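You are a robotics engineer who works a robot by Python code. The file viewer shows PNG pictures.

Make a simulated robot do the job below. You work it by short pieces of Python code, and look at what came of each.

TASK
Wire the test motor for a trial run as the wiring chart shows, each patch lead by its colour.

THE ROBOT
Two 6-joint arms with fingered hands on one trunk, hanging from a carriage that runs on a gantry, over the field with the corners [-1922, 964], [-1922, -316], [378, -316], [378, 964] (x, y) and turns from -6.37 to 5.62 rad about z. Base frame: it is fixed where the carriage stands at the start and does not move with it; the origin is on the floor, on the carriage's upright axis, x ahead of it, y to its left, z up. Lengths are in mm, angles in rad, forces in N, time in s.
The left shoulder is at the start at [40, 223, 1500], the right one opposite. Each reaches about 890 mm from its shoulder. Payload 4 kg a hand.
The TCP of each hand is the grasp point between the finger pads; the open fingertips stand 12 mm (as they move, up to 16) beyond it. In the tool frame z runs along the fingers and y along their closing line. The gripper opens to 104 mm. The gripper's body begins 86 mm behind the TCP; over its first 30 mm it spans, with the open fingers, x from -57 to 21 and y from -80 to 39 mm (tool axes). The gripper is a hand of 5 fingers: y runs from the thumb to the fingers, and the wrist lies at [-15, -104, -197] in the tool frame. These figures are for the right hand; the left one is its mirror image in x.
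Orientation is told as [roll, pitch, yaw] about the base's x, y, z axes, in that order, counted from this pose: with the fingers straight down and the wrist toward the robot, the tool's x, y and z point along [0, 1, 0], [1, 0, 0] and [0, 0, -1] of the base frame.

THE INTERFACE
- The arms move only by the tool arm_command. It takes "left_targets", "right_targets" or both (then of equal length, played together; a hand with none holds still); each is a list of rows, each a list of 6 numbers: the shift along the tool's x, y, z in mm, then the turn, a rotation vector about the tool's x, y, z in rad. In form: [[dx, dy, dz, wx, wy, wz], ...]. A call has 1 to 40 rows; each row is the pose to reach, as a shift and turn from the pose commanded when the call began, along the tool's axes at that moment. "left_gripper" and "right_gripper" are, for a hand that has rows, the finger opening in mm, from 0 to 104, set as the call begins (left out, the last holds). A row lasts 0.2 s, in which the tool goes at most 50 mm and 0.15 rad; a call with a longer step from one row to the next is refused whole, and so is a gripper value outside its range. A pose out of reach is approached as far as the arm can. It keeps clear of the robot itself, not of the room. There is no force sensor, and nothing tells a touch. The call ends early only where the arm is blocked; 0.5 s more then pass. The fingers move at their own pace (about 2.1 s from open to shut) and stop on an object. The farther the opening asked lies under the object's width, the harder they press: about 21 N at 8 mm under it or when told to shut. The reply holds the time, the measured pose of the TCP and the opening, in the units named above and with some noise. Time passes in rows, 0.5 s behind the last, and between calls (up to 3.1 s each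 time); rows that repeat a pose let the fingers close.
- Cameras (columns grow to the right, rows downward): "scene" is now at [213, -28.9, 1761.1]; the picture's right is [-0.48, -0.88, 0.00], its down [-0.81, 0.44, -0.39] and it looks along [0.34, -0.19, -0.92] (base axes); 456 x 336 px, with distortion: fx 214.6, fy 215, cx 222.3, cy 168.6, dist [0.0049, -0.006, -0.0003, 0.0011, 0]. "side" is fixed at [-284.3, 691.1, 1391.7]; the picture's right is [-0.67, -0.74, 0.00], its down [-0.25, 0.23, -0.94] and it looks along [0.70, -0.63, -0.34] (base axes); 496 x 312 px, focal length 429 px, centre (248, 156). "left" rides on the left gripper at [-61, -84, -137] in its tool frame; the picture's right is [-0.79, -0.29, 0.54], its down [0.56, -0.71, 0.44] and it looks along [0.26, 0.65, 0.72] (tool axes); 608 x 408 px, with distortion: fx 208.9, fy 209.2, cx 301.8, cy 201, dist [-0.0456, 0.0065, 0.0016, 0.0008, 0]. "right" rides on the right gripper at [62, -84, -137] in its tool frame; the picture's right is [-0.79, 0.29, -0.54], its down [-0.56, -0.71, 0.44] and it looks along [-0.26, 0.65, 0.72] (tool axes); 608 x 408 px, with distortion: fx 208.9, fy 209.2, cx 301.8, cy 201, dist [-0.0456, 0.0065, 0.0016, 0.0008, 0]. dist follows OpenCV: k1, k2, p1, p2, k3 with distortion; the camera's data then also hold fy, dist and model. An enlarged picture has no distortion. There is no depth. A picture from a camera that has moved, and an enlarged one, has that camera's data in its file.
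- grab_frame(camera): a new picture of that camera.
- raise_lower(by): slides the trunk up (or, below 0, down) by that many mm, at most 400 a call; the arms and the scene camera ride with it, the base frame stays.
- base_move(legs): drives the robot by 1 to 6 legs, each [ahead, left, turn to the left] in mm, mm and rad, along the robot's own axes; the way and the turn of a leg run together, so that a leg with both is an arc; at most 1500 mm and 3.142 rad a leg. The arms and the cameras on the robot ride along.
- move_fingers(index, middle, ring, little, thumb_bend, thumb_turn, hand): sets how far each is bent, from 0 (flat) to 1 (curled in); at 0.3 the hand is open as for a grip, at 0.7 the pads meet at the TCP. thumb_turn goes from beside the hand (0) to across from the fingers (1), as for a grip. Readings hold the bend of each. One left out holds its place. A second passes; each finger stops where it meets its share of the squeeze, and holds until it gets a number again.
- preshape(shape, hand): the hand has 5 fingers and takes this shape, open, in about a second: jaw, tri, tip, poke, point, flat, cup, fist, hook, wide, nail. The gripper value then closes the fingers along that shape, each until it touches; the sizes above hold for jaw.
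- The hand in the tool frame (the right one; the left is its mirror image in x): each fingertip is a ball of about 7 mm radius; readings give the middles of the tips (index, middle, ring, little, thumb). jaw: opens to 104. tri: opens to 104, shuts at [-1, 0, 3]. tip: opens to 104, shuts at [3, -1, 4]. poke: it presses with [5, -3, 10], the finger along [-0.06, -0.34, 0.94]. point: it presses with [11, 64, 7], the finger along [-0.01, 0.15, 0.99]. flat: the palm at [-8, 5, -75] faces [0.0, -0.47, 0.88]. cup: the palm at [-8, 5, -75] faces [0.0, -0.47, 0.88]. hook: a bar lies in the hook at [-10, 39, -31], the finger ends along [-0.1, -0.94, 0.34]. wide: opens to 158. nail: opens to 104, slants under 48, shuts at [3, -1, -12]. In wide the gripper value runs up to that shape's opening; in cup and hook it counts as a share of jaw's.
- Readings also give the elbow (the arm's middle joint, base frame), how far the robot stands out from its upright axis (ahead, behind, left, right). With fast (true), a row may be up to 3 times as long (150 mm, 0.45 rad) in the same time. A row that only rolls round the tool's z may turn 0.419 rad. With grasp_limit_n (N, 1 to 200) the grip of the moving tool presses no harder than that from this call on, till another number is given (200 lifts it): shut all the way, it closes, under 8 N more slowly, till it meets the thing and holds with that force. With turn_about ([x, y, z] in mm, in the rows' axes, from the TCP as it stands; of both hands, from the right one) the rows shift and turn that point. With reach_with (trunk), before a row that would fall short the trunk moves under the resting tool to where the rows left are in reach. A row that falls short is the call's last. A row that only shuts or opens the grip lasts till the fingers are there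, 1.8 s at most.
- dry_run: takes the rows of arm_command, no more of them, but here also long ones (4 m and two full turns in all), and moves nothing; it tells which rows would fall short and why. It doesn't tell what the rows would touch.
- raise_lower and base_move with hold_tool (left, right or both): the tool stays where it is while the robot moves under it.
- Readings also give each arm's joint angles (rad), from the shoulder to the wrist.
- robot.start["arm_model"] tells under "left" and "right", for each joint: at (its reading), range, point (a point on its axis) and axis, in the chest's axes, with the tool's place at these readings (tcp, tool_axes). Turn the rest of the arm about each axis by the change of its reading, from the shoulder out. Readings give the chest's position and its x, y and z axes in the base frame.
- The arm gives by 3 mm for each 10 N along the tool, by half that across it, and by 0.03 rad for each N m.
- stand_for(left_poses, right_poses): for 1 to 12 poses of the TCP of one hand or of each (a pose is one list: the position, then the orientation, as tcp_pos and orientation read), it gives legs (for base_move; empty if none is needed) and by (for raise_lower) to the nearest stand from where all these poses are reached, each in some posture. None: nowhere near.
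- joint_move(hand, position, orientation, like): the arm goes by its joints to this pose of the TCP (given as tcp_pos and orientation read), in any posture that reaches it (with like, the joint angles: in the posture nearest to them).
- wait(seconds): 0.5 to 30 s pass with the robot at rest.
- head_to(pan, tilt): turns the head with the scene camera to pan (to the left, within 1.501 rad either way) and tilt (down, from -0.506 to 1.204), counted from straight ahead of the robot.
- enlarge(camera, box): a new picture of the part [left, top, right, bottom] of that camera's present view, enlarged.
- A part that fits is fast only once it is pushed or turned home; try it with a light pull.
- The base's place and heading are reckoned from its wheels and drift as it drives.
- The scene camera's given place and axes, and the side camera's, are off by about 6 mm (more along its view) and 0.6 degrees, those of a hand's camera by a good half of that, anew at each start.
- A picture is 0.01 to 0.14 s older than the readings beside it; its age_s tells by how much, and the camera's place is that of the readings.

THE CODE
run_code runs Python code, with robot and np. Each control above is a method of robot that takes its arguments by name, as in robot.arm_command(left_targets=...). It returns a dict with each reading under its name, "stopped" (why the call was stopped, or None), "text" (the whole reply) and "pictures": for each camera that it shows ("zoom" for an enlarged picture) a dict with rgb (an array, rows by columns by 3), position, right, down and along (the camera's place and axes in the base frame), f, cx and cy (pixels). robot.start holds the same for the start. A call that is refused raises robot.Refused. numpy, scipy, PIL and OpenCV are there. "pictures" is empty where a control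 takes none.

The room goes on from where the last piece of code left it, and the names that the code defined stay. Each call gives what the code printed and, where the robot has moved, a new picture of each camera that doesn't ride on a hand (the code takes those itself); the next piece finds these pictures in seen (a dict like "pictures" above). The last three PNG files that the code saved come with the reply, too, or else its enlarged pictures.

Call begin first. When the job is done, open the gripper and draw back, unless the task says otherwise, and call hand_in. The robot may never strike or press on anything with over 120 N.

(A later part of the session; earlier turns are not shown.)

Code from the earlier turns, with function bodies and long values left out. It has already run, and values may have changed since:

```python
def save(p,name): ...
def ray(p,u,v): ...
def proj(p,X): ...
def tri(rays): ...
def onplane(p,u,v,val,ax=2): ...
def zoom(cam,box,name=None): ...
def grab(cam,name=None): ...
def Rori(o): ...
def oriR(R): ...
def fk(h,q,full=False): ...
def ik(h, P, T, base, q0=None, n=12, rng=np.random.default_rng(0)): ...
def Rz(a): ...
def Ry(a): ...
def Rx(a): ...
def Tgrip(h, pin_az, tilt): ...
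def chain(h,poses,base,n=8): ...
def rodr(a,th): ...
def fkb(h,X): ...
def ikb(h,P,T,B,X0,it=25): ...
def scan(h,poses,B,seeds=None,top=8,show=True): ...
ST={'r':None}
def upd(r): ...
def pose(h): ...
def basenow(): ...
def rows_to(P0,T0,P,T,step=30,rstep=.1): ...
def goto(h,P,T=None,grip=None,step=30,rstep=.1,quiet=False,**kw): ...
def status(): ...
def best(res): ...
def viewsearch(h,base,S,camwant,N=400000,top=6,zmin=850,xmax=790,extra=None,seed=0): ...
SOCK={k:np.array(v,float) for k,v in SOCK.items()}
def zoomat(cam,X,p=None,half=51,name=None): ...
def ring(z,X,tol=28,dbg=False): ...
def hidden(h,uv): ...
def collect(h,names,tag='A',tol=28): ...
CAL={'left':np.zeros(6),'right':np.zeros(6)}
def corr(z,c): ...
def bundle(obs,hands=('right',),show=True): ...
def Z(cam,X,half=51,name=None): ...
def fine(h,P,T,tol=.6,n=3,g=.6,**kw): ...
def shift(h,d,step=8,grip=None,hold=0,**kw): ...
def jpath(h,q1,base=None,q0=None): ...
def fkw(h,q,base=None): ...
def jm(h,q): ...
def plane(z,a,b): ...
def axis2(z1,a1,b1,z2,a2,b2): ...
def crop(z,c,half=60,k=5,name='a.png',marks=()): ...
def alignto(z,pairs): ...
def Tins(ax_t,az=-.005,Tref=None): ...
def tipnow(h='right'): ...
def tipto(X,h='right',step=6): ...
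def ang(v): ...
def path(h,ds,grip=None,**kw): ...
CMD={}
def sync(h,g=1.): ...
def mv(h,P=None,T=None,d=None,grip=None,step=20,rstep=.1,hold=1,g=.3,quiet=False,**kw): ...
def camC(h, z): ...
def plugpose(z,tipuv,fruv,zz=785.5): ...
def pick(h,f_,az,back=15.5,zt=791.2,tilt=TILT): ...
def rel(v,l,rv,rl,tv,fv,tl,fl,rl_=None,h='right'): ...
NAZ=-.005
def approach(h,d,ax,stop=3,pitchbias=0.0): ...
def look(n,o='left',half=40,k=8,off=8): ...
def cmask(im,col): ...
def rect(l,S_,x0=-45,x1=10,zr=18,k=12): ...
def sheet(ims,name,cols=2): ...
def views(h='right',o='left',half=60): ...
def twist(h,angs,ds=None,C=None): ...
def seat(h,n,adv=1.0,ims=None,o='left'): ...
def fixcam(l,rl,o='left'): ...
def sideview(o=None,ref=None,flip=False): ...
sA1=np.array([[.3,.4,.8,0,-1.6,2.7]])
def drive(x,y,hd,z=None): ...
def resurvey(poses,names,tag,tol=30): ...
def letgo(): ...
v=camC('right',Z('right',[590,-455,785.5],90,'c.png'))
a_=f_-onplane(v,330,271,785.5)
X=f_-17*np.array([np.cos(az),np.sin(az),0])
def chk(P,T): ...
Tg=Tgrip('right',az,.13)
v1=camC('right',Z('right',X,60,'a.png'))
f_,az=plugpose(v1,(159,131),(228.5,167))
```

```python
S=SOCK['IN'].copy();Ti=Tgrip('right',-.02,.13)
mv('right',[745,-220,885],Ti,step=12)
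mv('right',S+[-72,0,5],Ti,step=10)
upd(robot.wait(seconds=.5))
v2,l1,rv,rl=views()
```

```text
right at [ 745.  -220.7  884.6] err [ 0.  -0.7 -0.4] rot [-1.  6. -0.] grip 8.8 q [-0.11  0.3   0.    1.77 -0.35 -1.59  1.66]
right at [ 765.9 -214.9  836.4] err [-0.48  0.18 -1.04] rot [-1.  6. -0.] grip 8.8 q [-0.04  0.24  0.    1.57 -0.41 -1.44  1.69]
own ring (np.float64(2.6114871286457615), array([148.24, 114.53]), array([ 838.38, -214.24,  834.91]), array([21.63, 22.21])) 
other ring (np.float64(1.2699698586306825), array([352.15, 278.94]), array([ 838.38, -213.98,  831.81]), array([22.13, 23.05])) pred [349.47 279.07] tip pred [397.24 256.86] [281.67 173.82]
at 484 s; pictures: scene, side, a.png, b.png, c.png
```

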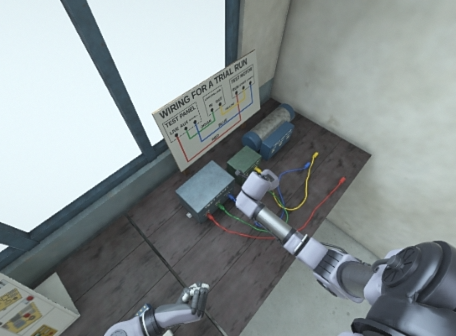

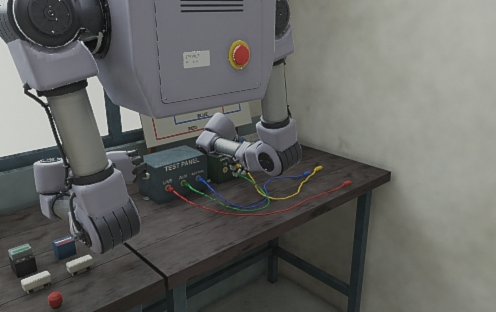

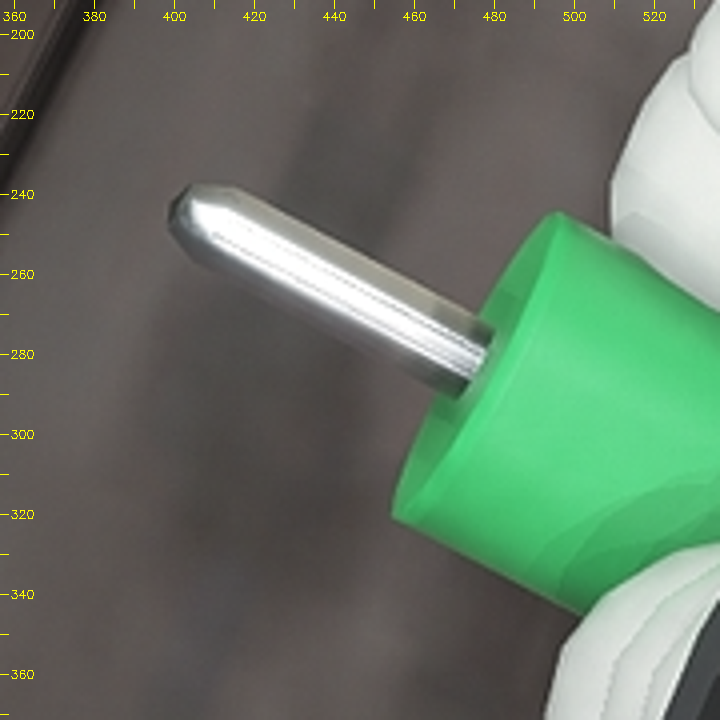

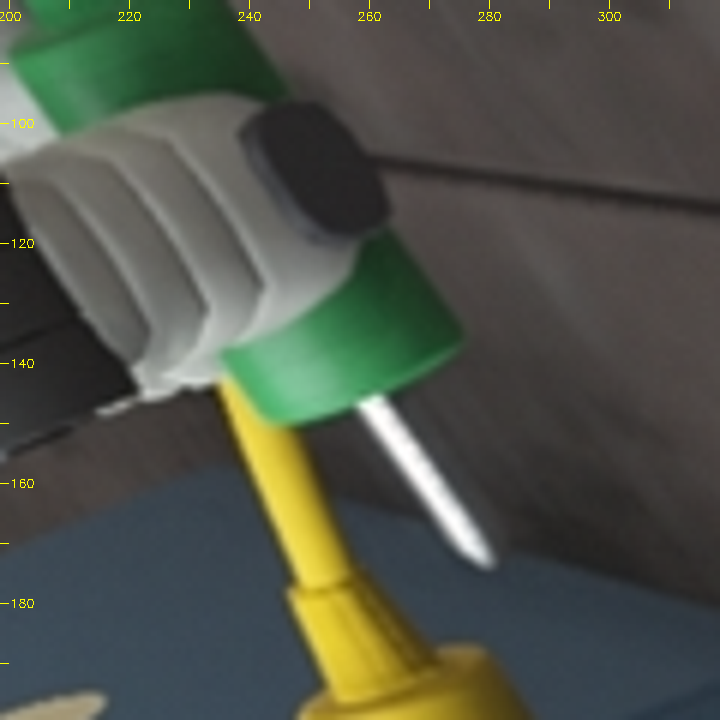

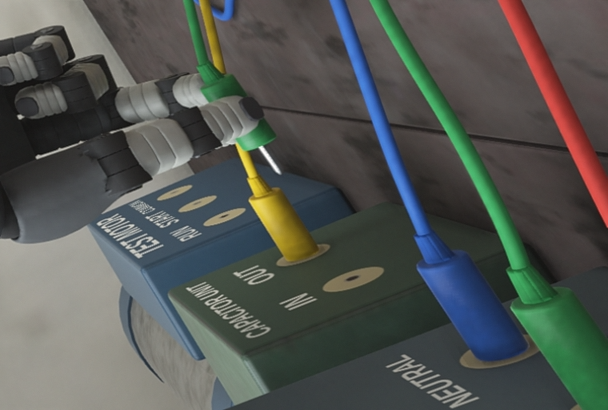

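```python
d,ax=rel(v2,l1,rv,rl,(401.5,244),(475.5,282.5),(281,173.5),(259.5,143),(217,82))
fixcam(l1,rl)
approach('right',d,ax,pitchbias=-.01)
sheet([sideview()],'a.png',1)
```

```text
align res [[-0.0, 0.0]]
align res [[0.0, 0.0]]
hole-tip [43.28  0.06 -0.36] [0.1, 0.1] len 13.319064690338605 [0.0, 0.0] axis [0.999, -0.021, -0.031] tip in tool [28.07 -0.47  7.98]
align res [[-0.0, 0.0]]
right at [ 789.5 -214.7  837.6] err [0.07 0.62 1.45] rot [ 1. -1.  2.] grip 8.7 q [ 0.01  0.23  0.    1.5  -0.42 -1.4   1.68]
right at [ 807.  -215.7  837.4] err [ 0.57 -0.29  1.25] rot [1. 1. 2.] grip 8.2 q [ 0.06  0.22  0.    1.45 -0.44 -1.39  1.68]
at 487 s; pictures: scene, side, a.png
```

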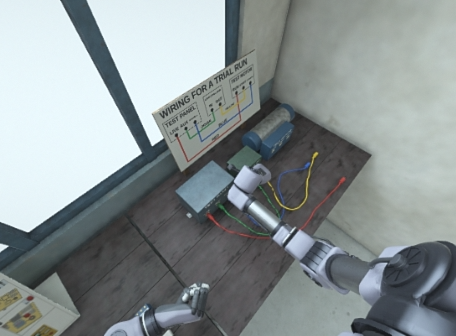

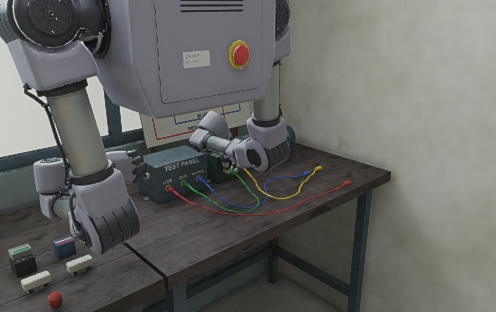

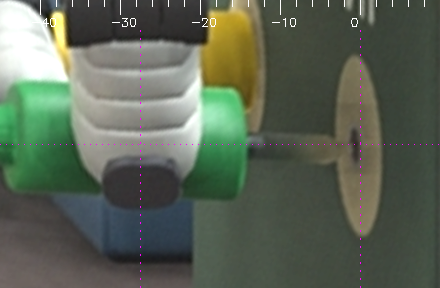

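```python
def enter(dz=0.,first=7):
    ims=[]
    mv('right',d=[.5,0,dz],g=0,hold=0,quiet=True)
    mv('right',d=[first-.5,0,0],step=1.5,g=0,hold=2);ims.append(sideview())
    if CMD['right'][0][0]-pose('right')[0][0]<3.5:
        mv('right',d=[4,0,.3],step=1.5,g=0,hold=2);ims.append(sideview())
        seat('right',2,adv=1.3,ims=ims)
    return ims
def regrip(back=21.5,dz=1.8):
    mv('right',d=[-2.5,0,0],step=2,g=0,quiet=True)
    mv('right',grip=26,g=0,hold=6,quiet=True);sync('right',.3)
    mv('right',S+[-back,0,dz],Tgrip('right',NAZ,.15),step=3);ims=[sideview()]
    mv('right',grip=2,hold=6,g=0);print(ST['r']['right_fingertips']);ims.append(sideview())
    mv('right',d=[3.5,0,1.2],step=1,hold=1,g=0);return ims
ims=enter(.4);sheet(ims,'a.png')
```

```text
right at [ 812.7 -215.2  837.4] err [-0.73  0.21  0.85] rot [1. 1. 2.] grip 8.2 q [ 0.08  0.21  0.    1.42 -0.44 -1.39  1.67]
right at [ 816.5 -215.   837.6] err [-0.93  0.41  0.75] rot [1. 1. 0.] grip 8.2 q [ 0.1   0.21  0.    1.41 -0.44 -1.38  1.67]
err [0.17 1.31 0.95] rot [-0.  0. -3.] grip 8.2
err [-1.33 -0.39  0.75] rot [-4.  0.  5.] grip 8.2
at 496 s; pictures: scene, side, a.png
```

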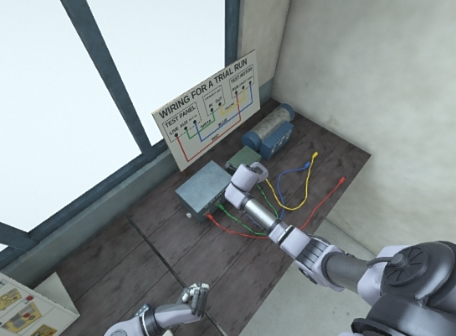

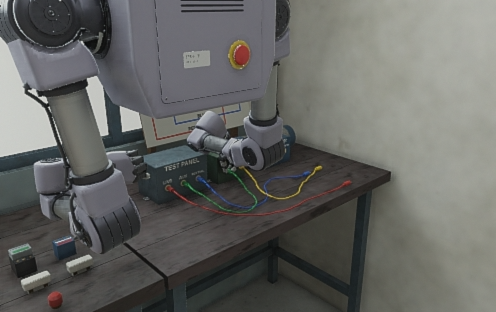

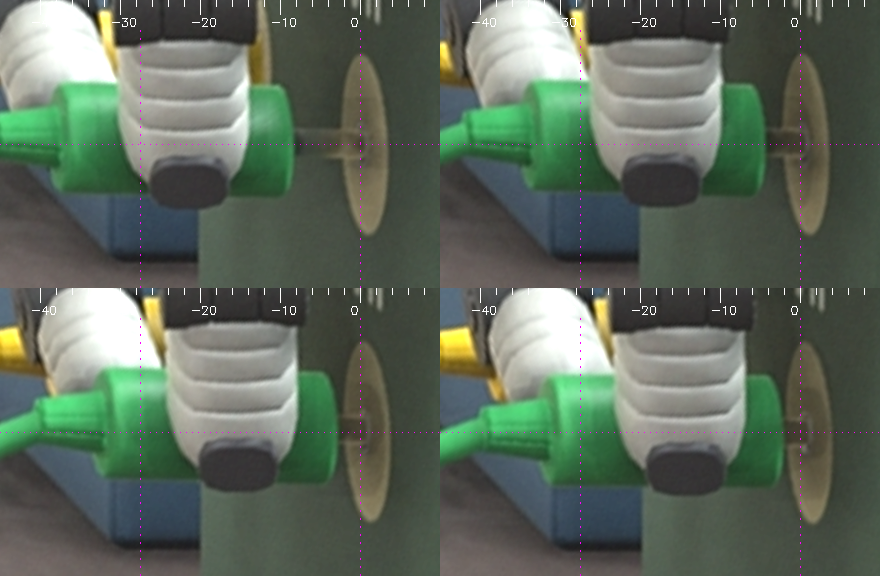

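```python
ims=regrip(dz=1.2)
seat('right',6,adv=.9,ims=ims)
sheet(ims,'a.png')
```

```text
right at [ 816.4 -215.3  834.8] err [-0.48 -0.22  1.16] rot [ 5. -6. -5.] grip 26.2 q [ 0.09  0.21  0.    1.4  -0.44 -1.37  1.68]
right at [ 816.7 -215.1  834.7] err [-0.03  0.05  0.71] rot [ 0. -2.  4.] grip 7.4 q [ 0.09  0.21  0.    1.4  -0.45 -1.37  1.68]
[[7.4, 11.8, 4.1], [-10.7, 11.2, 4.4], [-26.7, -4.9, -65.2], [-42.9, -7.7, -69.9], [-0.4, -11.3, 2.2]]
right at [ 818.2 -214.1  834.8] err [-2.03  1.05 -0.39] rot [1. 2. 3.] grip 7.5 q [ 0.1   0.21  0.    1.4  -0.45 -1.38  1.68]
err [-2.43  1.05 -0.39] rot [ 2.  8. -1.] grip 7.3
err [-2.63 -0.05 -0.89] rot [-1.  7.  1.] grip 7.3
err [-3.33  0.25 -0.59] rot [-1.  6.  3.] grip 7.3
err [-2.93  1.05 -0.29] rot [ 2.  8. -3.] grip 7.8
err [-4.23  1.15 -0.29] rot [ 1.  4. -1.] grip 7.8
err [-2.83  0.35  0.21] rot [ 3.  6. -1.] grip 7.8
at 524 s; pictures: scene, side, a.png
```

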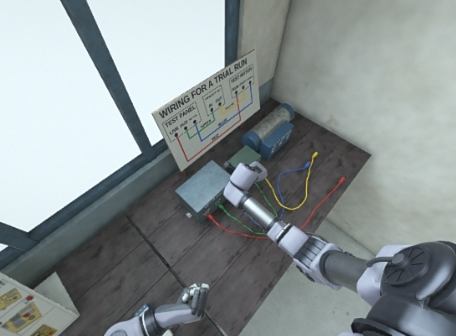

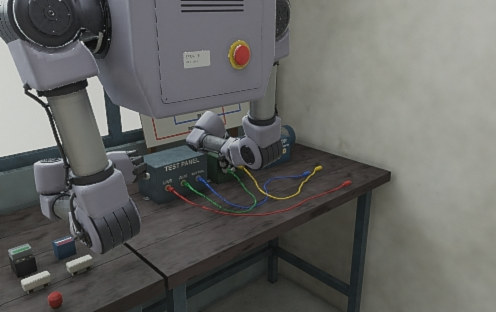

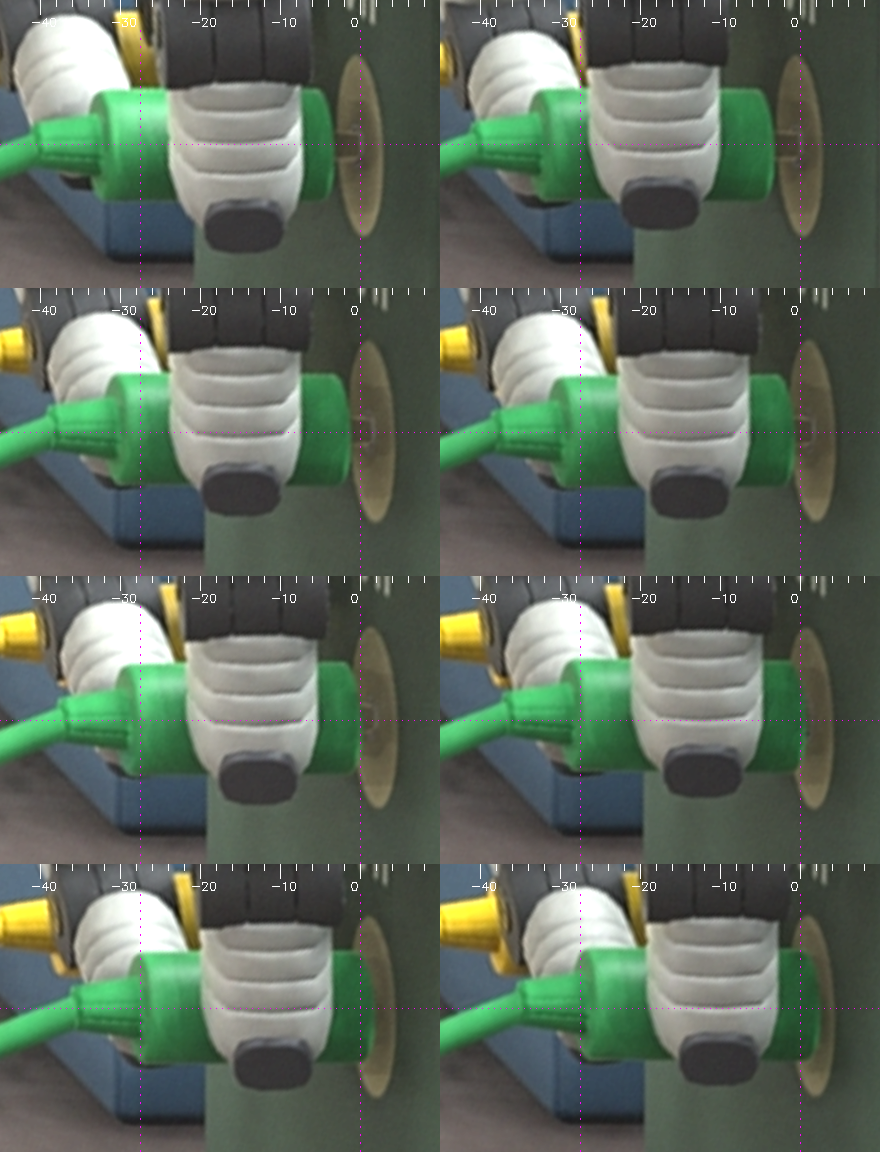

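```python
ims=[]
seat('right',3,adv=.6,ims=ims)
letgo();ims.append(sideview());sheet(ims,'a.png')
mv('right',[730,-250,920],Tgrip('right',0,.13),step=20)
drive(372,100,0.05,1385)
p=camC('right',corr(grab('right','b.png'),CAL['right']))
p=grab('left','c.png');print(p['position'])
```

```text
err [-1.93  0.35 -0.29] rot [ 1.  2. -3.] grip 7.8
err [-2.23  0.05 -0.39] rot [-0.  5.  0.] grip 7.6
err [-2.63  0.15 -0.29] rot [-5.  4. -1.] grip 7.6
right at [ 816.1 -215.3  875.2] err [-0.33 -0.15  0.01] rot [ 1.  4. -1.] grip 28.2 q [ 0.09  0.23  0.    1.54 -0.41 -1.5   1.62]
right at [ 731.  -249.9  920.9] err [1.  0.1 0.9] rot [-1.  1.  1.] grip 28.2 q [-0.18  0.48  0.    1.91 -0.18 -1.65  1.69]
base [ 373.     99.9  1384.7     0.05] out [425.0, 94.0, 287.0, 560.0] t 544.3
left [675.9, 54.4, 1007.2] [1.48, -0.048, -2.719] 0.0 [-0.157, -0.162, 0.0, 1.597, -1.813, 1.843, -0.056] elb [384.5, 270.7, 1045.1]
right [763.0, -383.4, 932.7] [0.126, 0.0, -1.517] 28.2 [-0.182, 0.476, 0.0, 1.906, -0.185, -1.653, 1.693] elb [405.8, -280.4, 1077.9]
[372.2, 100.0, 0.049]
[692.1 216.1 954.7]
at 544 s; pictures: scene, side, a.png, b.png, c.png
```

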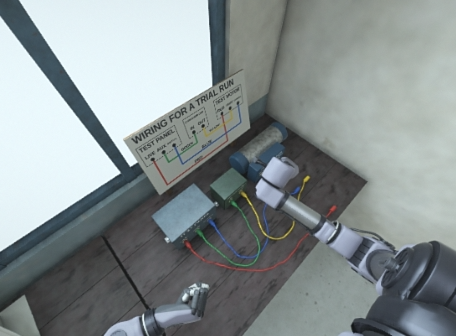

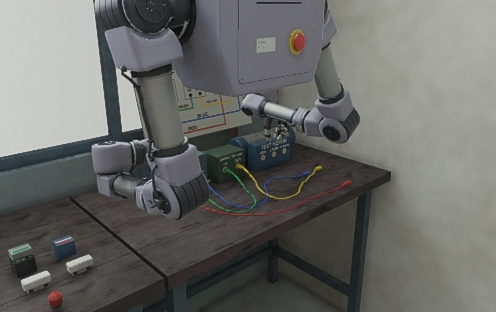

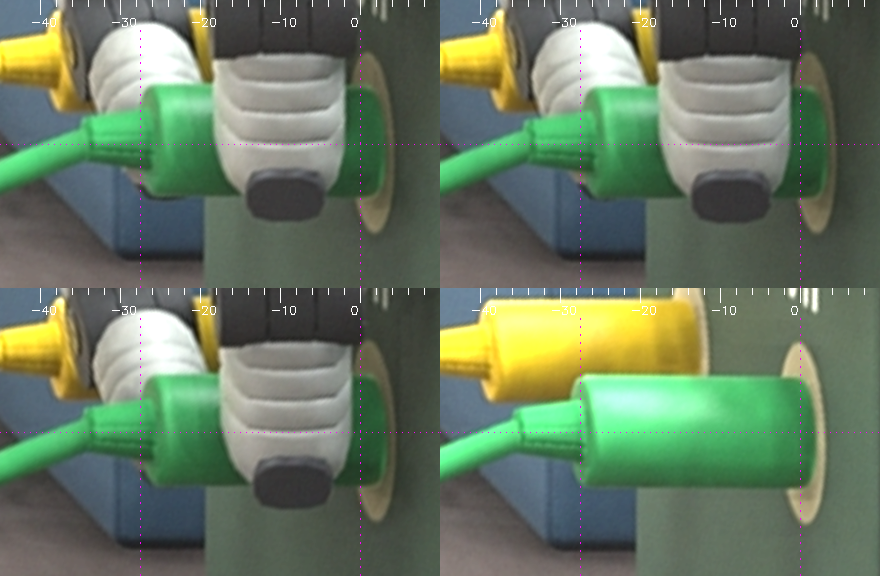

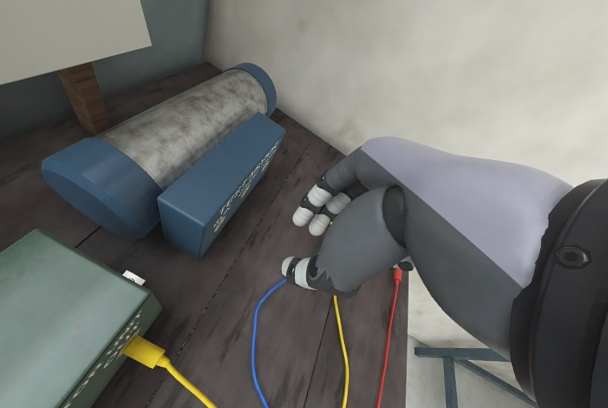

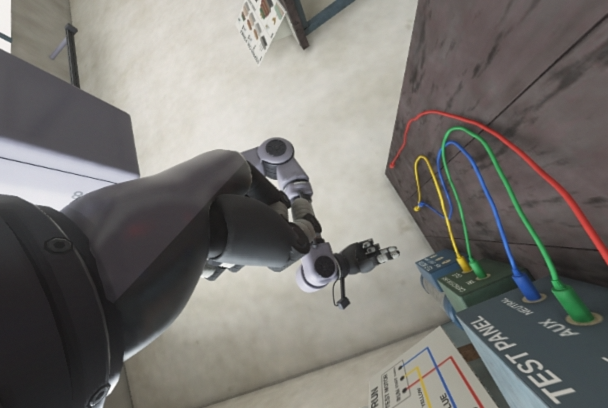

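```python
out=resurvey([((700,-440,880),Tgrip('right',0,.15)),((740,-480,860),Tgrip('right',.5,.3)),((755,-470,850),Tgrip('right',0,.15)),((750,-510,850),Tgrip('right',0,.15))],['RUN','START','COM'],'B')
mv('right',[680,-460,860],Tgrip('right',-.8,.13),step=20)
p=camC('right',corr(grab('right','b.png'),CAL['right']))
v=camC('right',Z('right',[682,-530,785.5],80,'c.png'))
```

```text
RUN [ 838.24 -408.75  832.64] [21.94 22.21]; START [ 837.47 -468.04  833.59] [21.91 22.19]; COM [ 837.14 -527.54  833.86] [21.88 22.14]; 
RUN [ 838.24 -407.29  832.07] [21.94 22.07]; START [ 837.47 -466.49  833.22] [21.85 21.96]; COM [ 837.14 -525.46  833.73] [21.72 21.94]; 
RUN [ 838.24 -405.65  833.59] [21.55 22.46]; START [ 837.47 -463.81  835.11] [21.5  22.51]; COM [ 837.14 -522.36  835.08] [21.52 22.76]; 
RUN [ 838.24 -407.86  834.15] [21.32 22.1 ]; START [ 837.47 -466.01  835.47] [21.31 22.16]; COM [ 837.14 -524.28  835.46] [21.39 22.33]; 
RUN [ 838.47 -407.39  832.28] [1.4, 0.3, 1.6, 0.4] [0.23 0.47 0.83]
START [ 837.98 -466.72  832.74] [1.6, 0.1, 1.6, 0.3] [0.51 0.76 0.5 ]
COM [ 837.63 -526.07  833.  ] [1.8, 0.1, 1.4, 0.3] [0.49 2.31 0.73]
right at [ 679.3 -460.9  860.2] err [-0.7 -0.9  0.2] rot [-4. -3.  1.] grip 28.2 q [-0.16  0.56  0.    1.59  0.04 -1.84  2.44]
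at 554 s; pictures: scene, side, b.png, c.png
```

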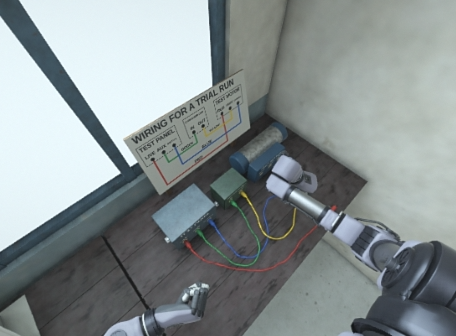

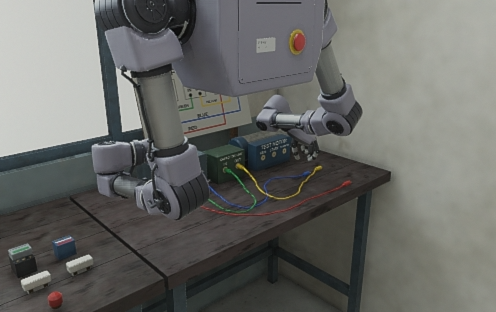

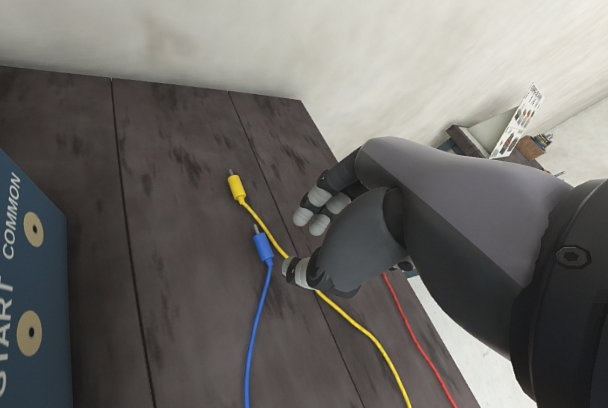

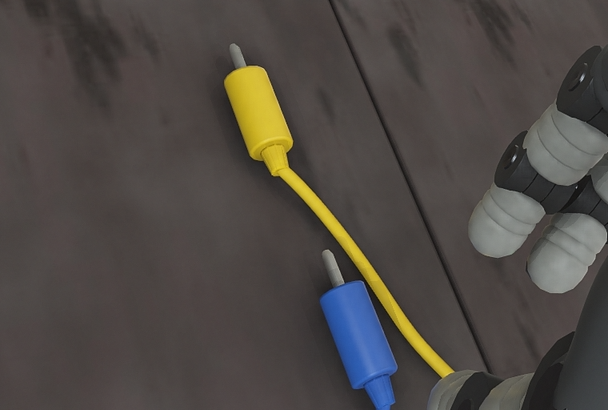

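```python
SOCK['RUN']=np.array([838.4,-407.3,832.4]);SOCK['START']=SOCK['RUN']+[-.3,-60,0];SOCK['COM']=SOCK['RUN']+[-.6,-120,0]
f_,az=plugpose(v,(233,44),(245,76));a_=f_-onplane(v,271,147,785.5);az=np.arctan2(a_[1],a_[0]);print(az)
fb,azb=plugpose(v,(326,251),(342,291));a_=fb-onplane(v,373,376,785.5);azb=np.arctan2(a_[1],a_[0]);print(azb)
X=f_-16*np.array([np.cos(az),np.sin(az),0]);Tg=Tgrip('right',az,.13)
for dz in (5,15,30,40): chk(X+[0,0,dz],Tg)
Xb=fb-16*np.array([np.cos(azb),np.sin(azb),0])
for dz in (5,15,30,40): chk(Xb+[0,0,dz],Tgrip('right',azb,.13))
```

```text
tip [ 686.99 -592.81  785.5 ] front [ 686.99 -579.4   785.5 ] len 13.411280998763173 az -1.5712132982865288
-1.578150418327627
tip [ 682.41 -512.23  785.5 ] front [ 682.21 -498.5   785.5 ] len 13.727399300570342 az -1.5560380513661332
-1.5873109051042285
[ 687. -563.  790.] []
[ 687. -563.  800.] []
[ 687. -563.  816.] []
[ 687. -563.  826.] [(array([ 0.53,  0.61,  0.  ,  0.41,  0.16, -1.62,  2.7 ]), 0.3)]
[ 682. -483.  790.] [(array([ 0.26,  0.52,  0.  ,  0.85,  0.25, -1.8 ,  2.91]), 0.09)]
[ 682. -483.  800.] [(array([ 0.24,  0.53,  0.  ,  0.91,  0.27, -1.84,  2.93]), 0.08)]
[ 682. -483.  816.] [(array([ 0.2 ,  0.55,  0.  ,  1.  ,  0.31, -1.9 ,  2.95]), 0.06)]
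[ 682. -483.  826.] [(array([ 0.19,  0.57,  0.  ,  1.06,  0.33, -1.93,  2.96]), 0.04)]
at 554 s; pictures: none, as the robot has not moved
```

```python
G7=[(372,y,z,hd) for y in range(-40,200,15) for z in range(1320,1440,15) for hd in np.arange(-.25,.25,.05)]
psY=[(X+[0,0,5],Tgrip('right',az+.04,.13)),(X+[0,0,32],Tgrip('right',az+.04,.13)),((640,-555,800),Tgrip('right',-1.15,.13)),((640,-555,791),Tgrip('right',-1.15,.13))]
psB=[(Xb+[0,0,5],Tgrip('right',azb+.04,.13)),(Xb+[0,0,32],Tgrip('right',azb+.04,.13)),(Xb+[10,0,50],Tgrip('right',-.8,.13)),((766,-527,836),Ti),((823,-527,835),Ti)]
RY=best(scan('right',psY,G7,seeds=sA1,top=9999,show=False));RB=best(scan('right',psB,G7,seeds=sA1,top=9999,show=False))
for nm,R_ in (('Y',RY),('B',RB)):
    for k in sorted(R_,key=lambda k:-R_[k][0])[:4]: print(nm,np.array(k),round(R_[k][0],2),R_[k][1][0],R_[k][1][1])
both=sorted([(min(RY[k][0],RB[k][0]),k) for k in RY if k in RB],reverse=True)[:5]
for m,k in both: print(np.array(k),round(m,2),RY[k][1][0],RB[k][1][1])
```

```text
Y [ 372.    125.   1335.      0.15] 0.22 [ 0.33  0.76  0.56  0.37 -1.65  2.69] [ 0.19  0.82  0.81  0.49 -1.78  2.76]
Y [ 372.    140.   1320.      0.15] 0.21 [ 0.37  0.78  0.51  0.35 -1.65  2.65] [ 0.21  0.85  0.77  0.49 -1.78  2.72]
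Y [ 372.    110.   1350.      0.15] 0.21 [ 0.3   0.73  0.59  0.37 -1.65  2.72] [ 0.17  0.79  0.83  0.49 -1.78  2.79]
Y [ 372.     65.   1380.      0.05] 0.21 [ 0.42  0.55  0.55  0.17 -1.64  2.76] [ 0.31  0.59  0.8   0.25 -1.79  2.8 ]
B [ 372.  140. 1380.   -0.] 0.21 [ 0.47  0.5   0.53  0.11 -1.64  2.76] [ 0.37  0.54  0.78  0.17 -1.8   2.78]
B [ 372.   185.  1350.     0.1] 0.2 [ 0.35  0.68  0.6   0.3  -1.67  2.73] [ 0.24  0.73  0.83  0.4  -1.8   2.78]
B [ 372.    185.   1365.      0.15] 0.2 [ 0.33  0.7   0.52  0.34 -1.6   2.72] [ 0.18  0.76  0.8   0.47 -1.75  2.8 ]
B [ 372.    110.   1395.     -0.05] 0.2 [ 0.5   0.41  0.52  0.03 -1.64  2.8 ] [ 0.4   0.43  0.77  0.08 -1.8   2.81]
[ 372.    -40.   1395.     -0.25] 0.06 [ 0.63  0.12  0.45 -0.23 -1.65  2.85] [ 0.4   0.    0.96 -0.28 -1.95  2.89]
[ 372.    -25.   1410.     -0.15] 0.06 [ 0.57  0.23  0.47 -0.12 -1.62  2.85] [ 0.33  0.12  1.   -0.15 -1.94  2.93]
[ 372.   -40.  1410.    -0.2] 0.06 [ 0.61  0.16  0.42 -0.18 -1.61  2.87] [ 0.36  0.05  0.96 -0.22 -1.93  2.92]
[ 372.   -10.  1395.    -0.2] 0.06 [ 0.66  0.21  0.36 -0.18 -1.59  2.82] [ 0.38  0.1   0.97 -0.19 -1.95  2.88]
[ 372.   -10.  1410.    -0.1] 0.05 [ 0.53  0.29  0.5  -0.06 -1.63  2.84] [ 0.29  0.2   1.04 -0.06 -1.95  2.94]
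at 554 s; pictures: none, as the robot has not moved
```

```python
drive(372,62,ST['r']['robot x, y, heading'][2])
Tg=Tgrip('right',az+.04,.13)
for dz in (5,15,30,40): chk(X+[0,0,dz],Tg)
mv('right',X+[0,20,45],Tgrip('right',-1.2,.13),step=15,grip=30)
mv('right',X+[0,0,25],Tg,step=8)
v1=camC('right',Z('right',X,60,'a.png'))
```

```text
base [ 372.     62.3  1384.1     0.05] out [400.0, 94.0, 287.0, 616.0] t 556.1
left [673.4, 15.8, 1009.0] [1.48, -0.048, -2.719] 0.0 [-0.157, -0.162, 0.0, 1.597, -1.813, 1.843, -0.056] elb [380.2, 232.7, 1045.2]
right [679.3, -497.9, 860.5] [0.135, -0.003, -2.367] 28.2 [-0.159, 0.562, 0.0, 1.59, 0.045, -1.843, 2.438] elb [415.2, -344.4, 1094.4]
[373.9, 58.6, 0.052]
[ 687. -563.  790.] [(array([ 0.43,  0.54,  0.  ,  0.52,  0.16, -1.62,  2.76]), 0.24)]
[ 687. -563.  800.] [(array([ 0.38,  0.56,  0.  ,  0.64,  0.19, -1.69,  2.78]), 0.23)]
[ 687. -563.  816.] [(array([ 0.32,  0.58,  0.  ,  0.77,  0.23, -1.77,  2.8 ]), 0.21)]
[ 687. -563.  826.] [(array([ 0.29,  0.6 ,  0.  ,  0.84,  0.26, -1.81,  2.81]), 0.19)]
right at [ 687.4 -543.7  830.5] err [ 0.29 -0.3   0.  ] rot [3. 0. 1.] grip 29.0 q [ 0.09  0.58  0.    1.16  0.17 -1.82  2.64]
right at [ 687.4 -562.3  809.3] err [ 0.29  1.1  -1.2 ] rot [3. 4. 1.] grip 29.0 q [ 0.35  0.57  0.    0.72  0.22 -1.74  2.79]
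at 559 s; pictures: scene, side, a.png
```

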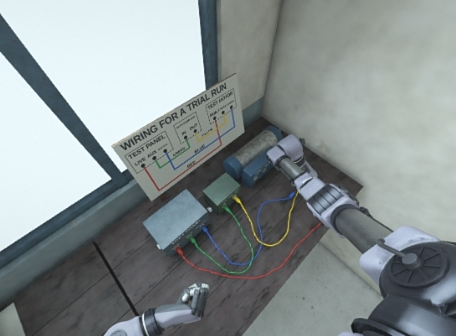

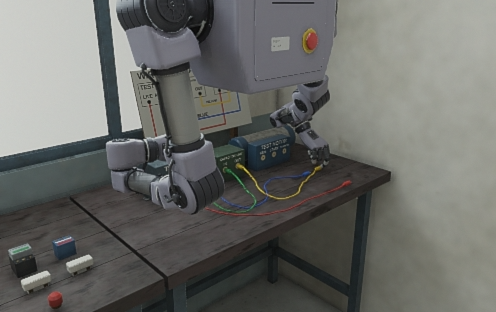

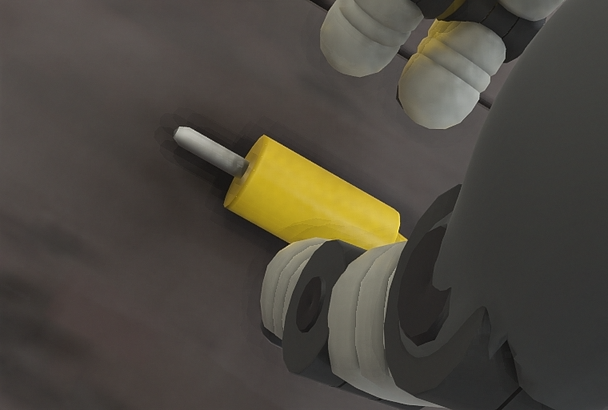

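```python
f_,az=plugpose(v1,(176,134),(244,171))
v2=pick('right',f_,az+.03,back=16,tilt=.13,zt=791)
Tp=Tgrip('right',-1.1,.13)
mv('right',[632,-548,812],Tp,step=10,rstep=.08)
mv('right',[632,-548,792.5],step=4,g=0)
mv('right',grip=28,hold=6,g=0)
mv('right',d=[0,0,25],step=6)
mv('right',[670,-480,860],Tgrip('right',-.8,.13),step=15)
v=camC('right',Z('right',[655,-520,785.5],90,'c.png'));p=grab('right','b.png')
```

```text
tip [ 687.42 -590.02  785.5 ] front [ 687.24 -576.33  785.5 ] len 13.691018243648458 az -1.557815946891171
right at [ 686.6 -559.7  801.1] err [0.05 0.64 0.1 ] rot [-5. -1. -1.] grip 29.0 q [ 0.35  0.56  0.    0.69  0.2  -1.71  2.79]
right at [ 686.3 -562.5  792.8] err [-0.25 -2.16  1.8 ] rot [-4.  1. -2.] grip 29.9 q [ 0.4   0.54  0.    0.59  0.17 -1.65  2.77]
right at [ 685.7 -561.4  791.5] err [-0.85 -1.06  0.5 ] rot [ 4. -5. -1.] grip 10.7 q [ 0.4   0.54  0.    0.59  0.18 -1.65  2.77]
[[5.9, 9.8, 3.6], [-9.9, 9.4, 2.9], [-26.9, -6.1, -64.7], [-42.0, -7.6, -69.4], [-0.1, -12.1, 2.3]]
right at [ 688.  -560.2  814.8] err [ 1.45  0.14 -1.2 ] rot [ 5. -4. -3.] grip 9.5 q [ 0.3   0.58  0.    0.8   0.24 -1.78  2.8 ]
right at [ 631.4 -548.5  811.8] err [-0.6 -0.5 -0.2] rot [-2.  1. -5.] grip 9.5 q [-0.15  0.63  0.    1.34  0.23 -1.74  2.66]
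right at [ 632.5 -548.7  793.5] err [ 0.5 -0.7  1. ] rot [-1.  0.  4.] grip 9.3 q [-0.11  0.59  0.    1.24  0.18 -1.68  2.63]
right at [ 632.5 -548.8  793.7] err [ 0.5 -0.8  1.2] rot [-1.  0.  4.] grip 28.7 q [-0.11  0.59  0.    1.24  0.18 -1.68  2.63]
right at [ 629.6 -547.7  817.3] err [-2.4  0.3 -0.2] rot [-1.  0.  4.] grip 28.2 q [-0.16  0.64  0.    1.36  0.24 -1.75  2.66]
right at [ 670.4 -480.1  861. ] err [ 0.4 -0.1  1. ] rot [ 1.  3. -1.] grip 28.2 q [-0.19  0.54  0.    1.65  0.03 -1.88  2.45]
at 574 s; pictures: scene, side, a.png, c.png, b.png
```

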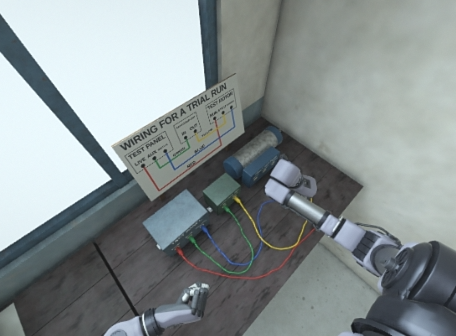

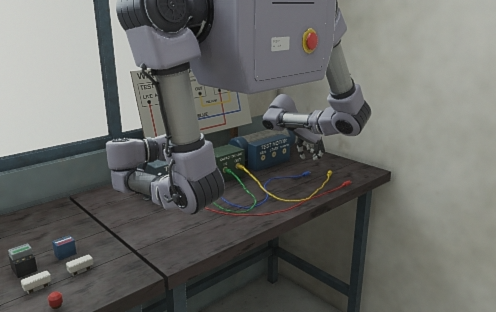

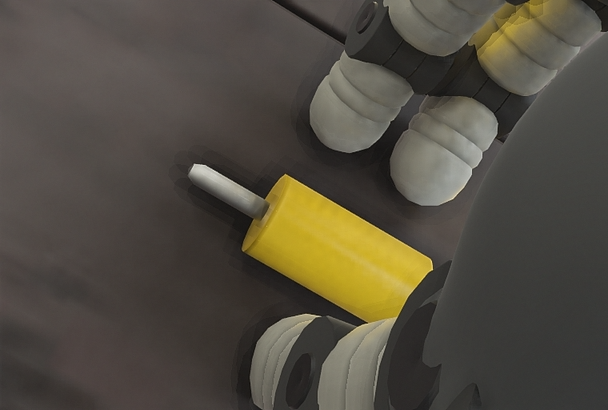

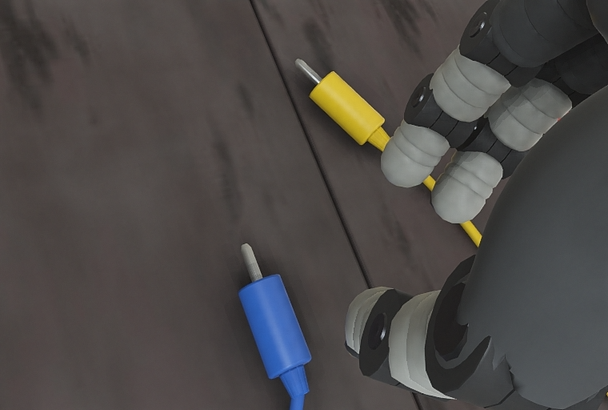

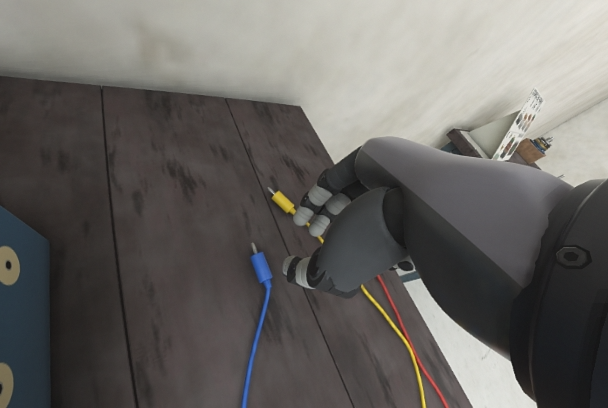

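```python
mv('right',[700,-500,880],Tgrip('right',-.3,.13),step=15,quiet=True)
drive(372,145,ST['r']['robot x, y, heading'][2])
out=resurvey([((700,-440,880),Tgrip('right',0,.15)),((740,-480,860),Tgrip('right',.4,.3)),((755,-490,850),Tgrip('right',0,.15))],['RUN','START','COM'],'C')
Tg=Tgrip('right',azb+.04,.13)
for dz in (5,15,30,40): chk(Xb+[0,0,dz],Tg)
mv('right',Xb+[10,15,60],Tgrip('right',-.8,.13),step=15,grip=30)
mv('right',Xb+[0,0,25],Tg,step=8)
v1=camC('right',Z('right',Xb,60,'a.png'))
```

```text
base [ 371.1   149.   1384.7     0.05] out [393.0, 94.0, 287.0, 631.0] t 577.9
left [673.4, 102.2, 1008.8] [1.48, -0.048, -2.719] 0.0 [-0.157, -0.162, 0.0, 1.597, -1.813, 1.843, -0.056] elb [379.4, 314.9, 1042.0]
right [699.1, -413.0, 880.7] [0.127, 0.001, -1.876] 28.2 [-0.302, 0.642, 0.0, 1.74, -0.005, -1.613, 2.11] elb [378.2, -281.5, 1115.0]
[372.1, 146.3, 0.048]
RUN [ 838.4  -404.89  829.77] [22.21 22.49]; START [ 838.1  -464.88  830.39] [22.19 22.49]; COM [ 837.8  -524.47  831.14] [22.  22.4]; 
RUN [ 838.4  -406.2   830.04] [22.03 22.37]; START [ 838.1  -466.24  829.79] [22.14 22.48]; COM [ 837.8  -526.37  829.63] [22.1  22.52]; 
RUN [ 838.4  -408.6   835.45] [21.15 22.07]; START [ 838.1  -467.21  834.53] [21.51 22.49]; COM [ 837.8  -526.7   833.73] [21.74 22.84]; 
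RUN [ 842.2  -407.32  822.88] [0.6, 1.0, 1.3] [ 3.8  -0.02 -9.52]
START [ 841.1  -469.18  824.61] [0.8, 0.9, 1.7] [ 3.   -1.88 -7.79]
COM [ 839.71 -529.36  827.1 ] [1.0, 0.9, 1.9] [ 1.91 -2.06 -5.3 ]
[ 682. -483.  790.] [(array([ 0.45,  0.55,  0.  ,  0.47,  0.16, -1.6 ,  2.75]), 0.25)]
[ 682. -483.  800.] [(array([ 0.39,  0.56,  0.  ,  0.6 ,  0.2 , -1.67,  2.77]), 0.23)]
[ 682. -483.  816.] [(array([ 0.33,  0.59,  0.  ,  0.74,  0.24, -1.75,  2.79]), 0.21)]
[ 682. -483.  826.] [(array([ 0.3 ,  0.6 ,  0.  ,  0.81,  0.27, -1.8 ,  2.8 ]), 0.2)]
right at [ 691.9 -469.3  845.7] err [-0.57 -1.8   0.2 ] rot [-2. -5.  4.] grip 29.7 q [-0.07  0.62  0.    1.36  0.09 -1.69  2.37]
right at [ 682.8 -482.   808.6] err [ 0.33  0.5  -1.9 ] rot [ 1.  2. -7.] grip 29.7 q [ 0.36  0.58  0.    0.68  0.22 -1.72  2.78]
at 589 s; pictures: scene, side, a.png
```

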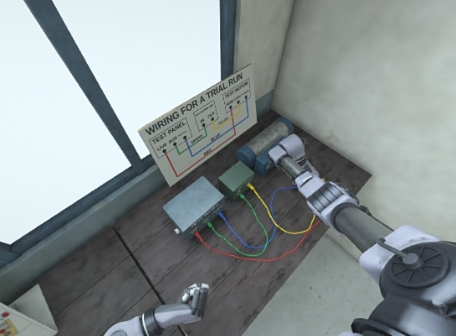

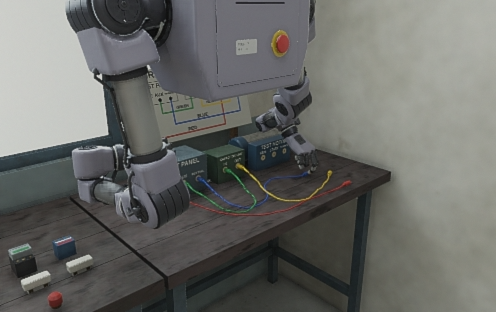

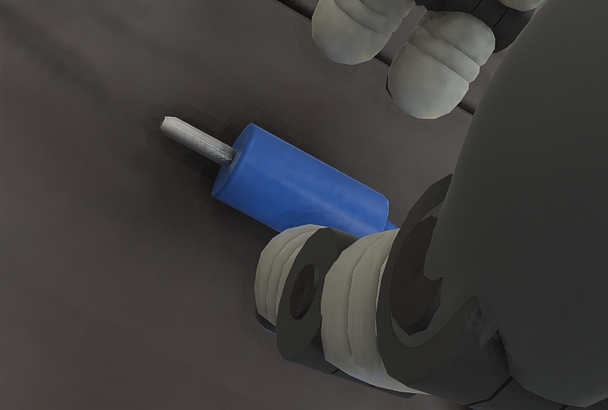

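```python
f_,az=plugpose(v1,(162,123),(232,160))
v2=pick('right',f_,az+.02,back=16.5,tilt=.13,zt=791.2)
mv('right',[695,-485,840],Tgrip('right',-.8,.13),step=10,rstep=.08)
Ti=Tgrip('right',-.02,.13);S=SOCK['COM'].copy()
mv('right',[735,-515,845],Ti,step=10,rstep=.08)
mv('right',S+[-72,0,4],Ti,step=10)
upd(robot.wait(seconds=.5))
v2,l1,rv,rl=views()
```

```text
tip [ 681.38 -511.5   785.5 ] front [ 681.11 -497.58  785.5 ] len 13.92090089395745 az -1.5509304624733968
right at [ 680.5 -481.7  800.2] err [ 0.05 -0.61 -1.  ] rot [-0.  3. -4.] grip 29.7 q [ 0.36  0.57  0.    0.65  0.21 -1.69  2.77]
right at [ 680.1 -482.   793.3] err [-0.35 -0.91  2.1 ] rot [ 2.  6. -1.] grip 29.9 q [ 0.41  0.55  0.    0.56  0.18 -1.64  2.76]
right at [ 680.1 -482.4  793.2] err [-0.35 -1.31  2.  ] rot [ 2.  2. -3.] grip 9.1 q [ 0.4   0.55  0.    0.56  0.18 -1.64  2.76]
[[6.1, 10.8, 4.7], [-9.3, 10.0, 2.5], [-26.7, -5.1, -65.5], [-42.6, -6.8, -70.1], [0.6, -11.7, 1.4]]
right at [ 679.9 -481.   816.6] err [-0.55  0.09  0.4 ] rot [ 1.  2. -3.] grip 9.0 q [ 0.3   0.59  0.    0.79  0.25 -1.77  2.79]
right at [ 695.2 -484.5  841.5] err [0.2 0.5 1.5] rot [-4. -3.  1.] grip 9.0 q [-0.04  0.63  0.    1.28  0.09 -1.64  2.35]
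right at [ 735.3 -515.9  844.2] err [ 0.3 -0.9 -0.8] rot [-1.  3. -0.] grip 9.1 q [-0.2   0.75  0.    1.34  0.08 -1.12  1.81]
right at [ 765.3 -526.5  837.4] err [-0.5  0.8  1. ] rot [-1.  3. -2.] grip 9.2 q [-0.03  0.69  0.    1.16  0.03 -1.08  1.71]
own ring (np.float64(9.635957844696003), array([129.99, 123.96]), array([ 837.8 , -520.97,  839.66]), array([20.77, 21.35])) 
other ring None pred [327.   250.98] tip pred [393.99 257.24] [283.14 182.49]
at 602 s; pictures: scene, side, a.png, b.png, c.png
```

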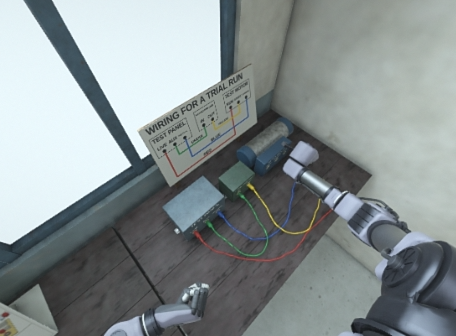

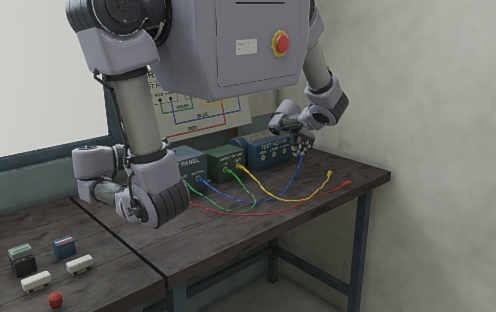

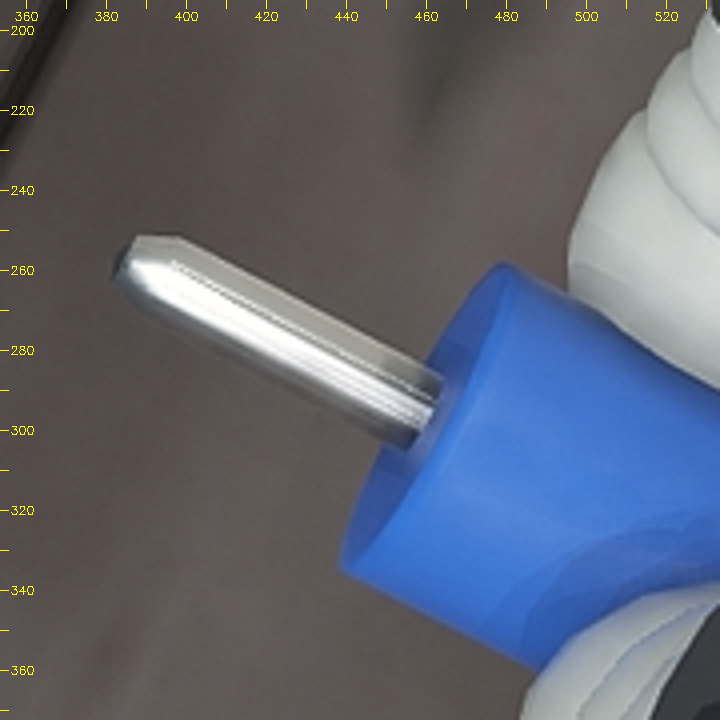

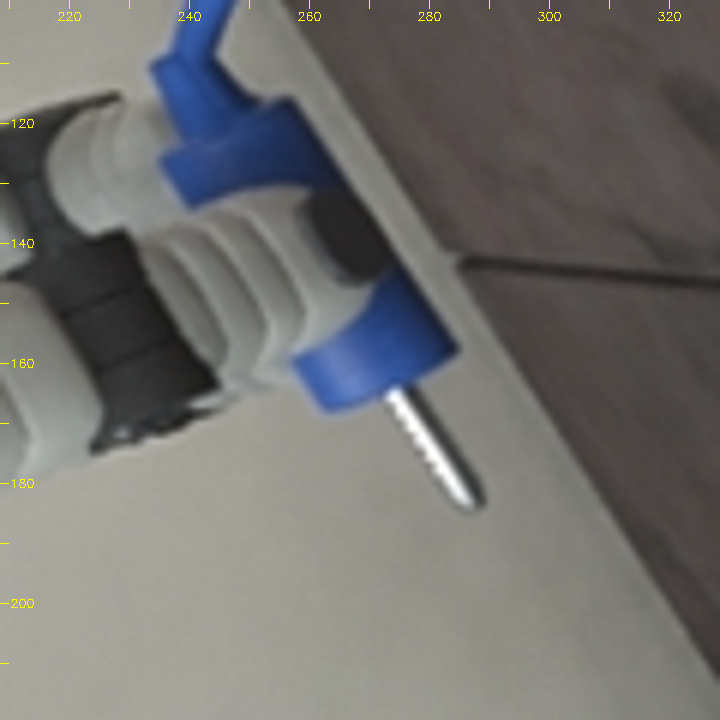

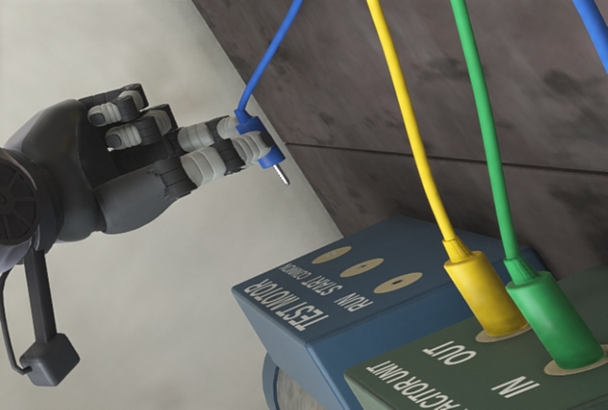

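```python
print(ring(l1,S+[0,20,0],100,True))
crop(l1,(350,265),45,8,'a.png',[(331.5,255)]);save(v2,'b.png')
```

```text
[ 837.8  -512.64  829.08] [ 9.55 21.99] 6.285635486870535
[ 837.8  -363.94  804.  ] [  3.81 103.72] 146.14857783280158
[ 837.8  -454.66  833.83] [21.62 22.3 ] 52.65944996059146
[ 837.8  -369.93  815.02] [ 3.28 32.75] 138.4689485081252
[ 837.8  -396.45  833.75] [21.59 22.75] 110.8626148429738
[ 837.8  -267.58  837.62] [15.65 27.18] 239.77778905015822
[ 837.8  -210.88  841.69] [ 5.8  18.82] 296.5622277347512
(np.float64(52.65944996059146), array([361.23, 267.43]), array([ 837.8 , -454.66,  833.83]), array([21.62, 22.3 ]))
at 602 s; pictures: a.png, b.png
```

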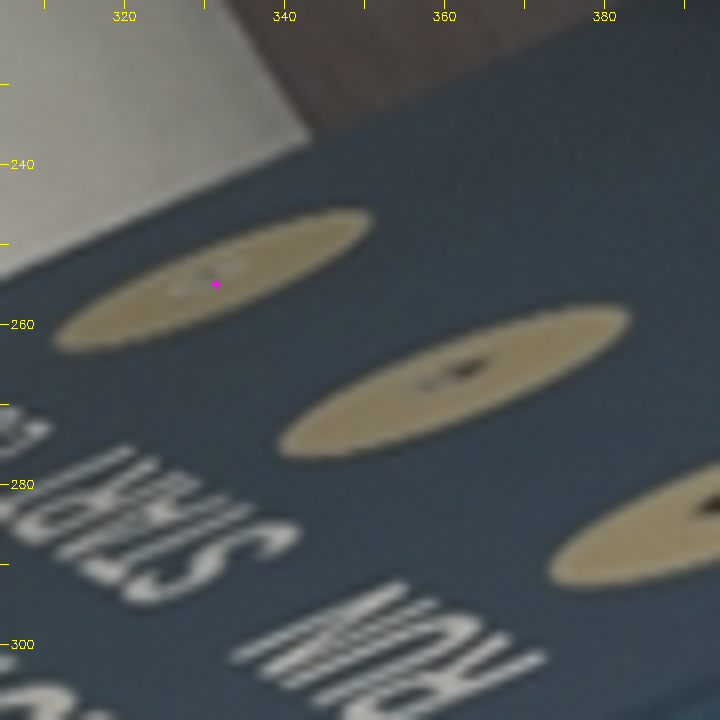

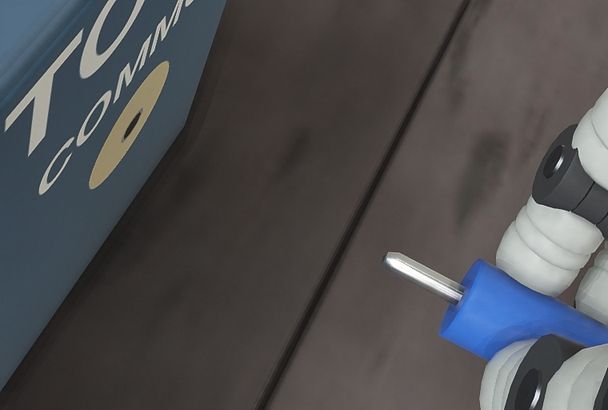

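```python
rl=(0,np.array([331.2,254.5]))
S2=onplane(v2,*rv[1],832.0);print(S2-S);S=S2
d,ax=rel(v2,l1,rv,rl,(384.5,258),(459.5,296.5),(287.8,184),(273.8,162.8),(246,121))
fixcam(l1,rl)
approach('right',d,ax,pitchbias=-.005)
sheet([sideview()],'a.png',1)
s1=Z('side',S,41);crop(s1,proj(s1,S),60,5,'b.png')
```

```text
[ 1.41  1.94 -0.4 ]
align res [[-0.0, -0.0]]
align res [[0.0, -0.0]]
hole-tip [43.42 -0.3   0.46] [0.1, 0.1] len 13.53744909173251 [0.1, 0.1] axis [1.0, -0.017, -0.026] tip in tool [29.18 -2.63  8.99]
align res [[-0.0, -0.0]]
right at [ 788.4 -528.9  835.8] err [-0.6  -1.29 -0.72] rot [ 2.  3. -3.] grip 7.4 q [ 0.05  0.66  0.    1.07  0.01 -1.03  1.67]
right at [ 806.2 -527.8  836.5] err [ 0.2  -0.1  -0.02] rot [ 2.  3. -3.] grip 7.7 q [ 0.13  0.63  0.    1.   -0.02 -1.02  1.64]
at 605 s; pictures: scene, side, a.png, b.png
```

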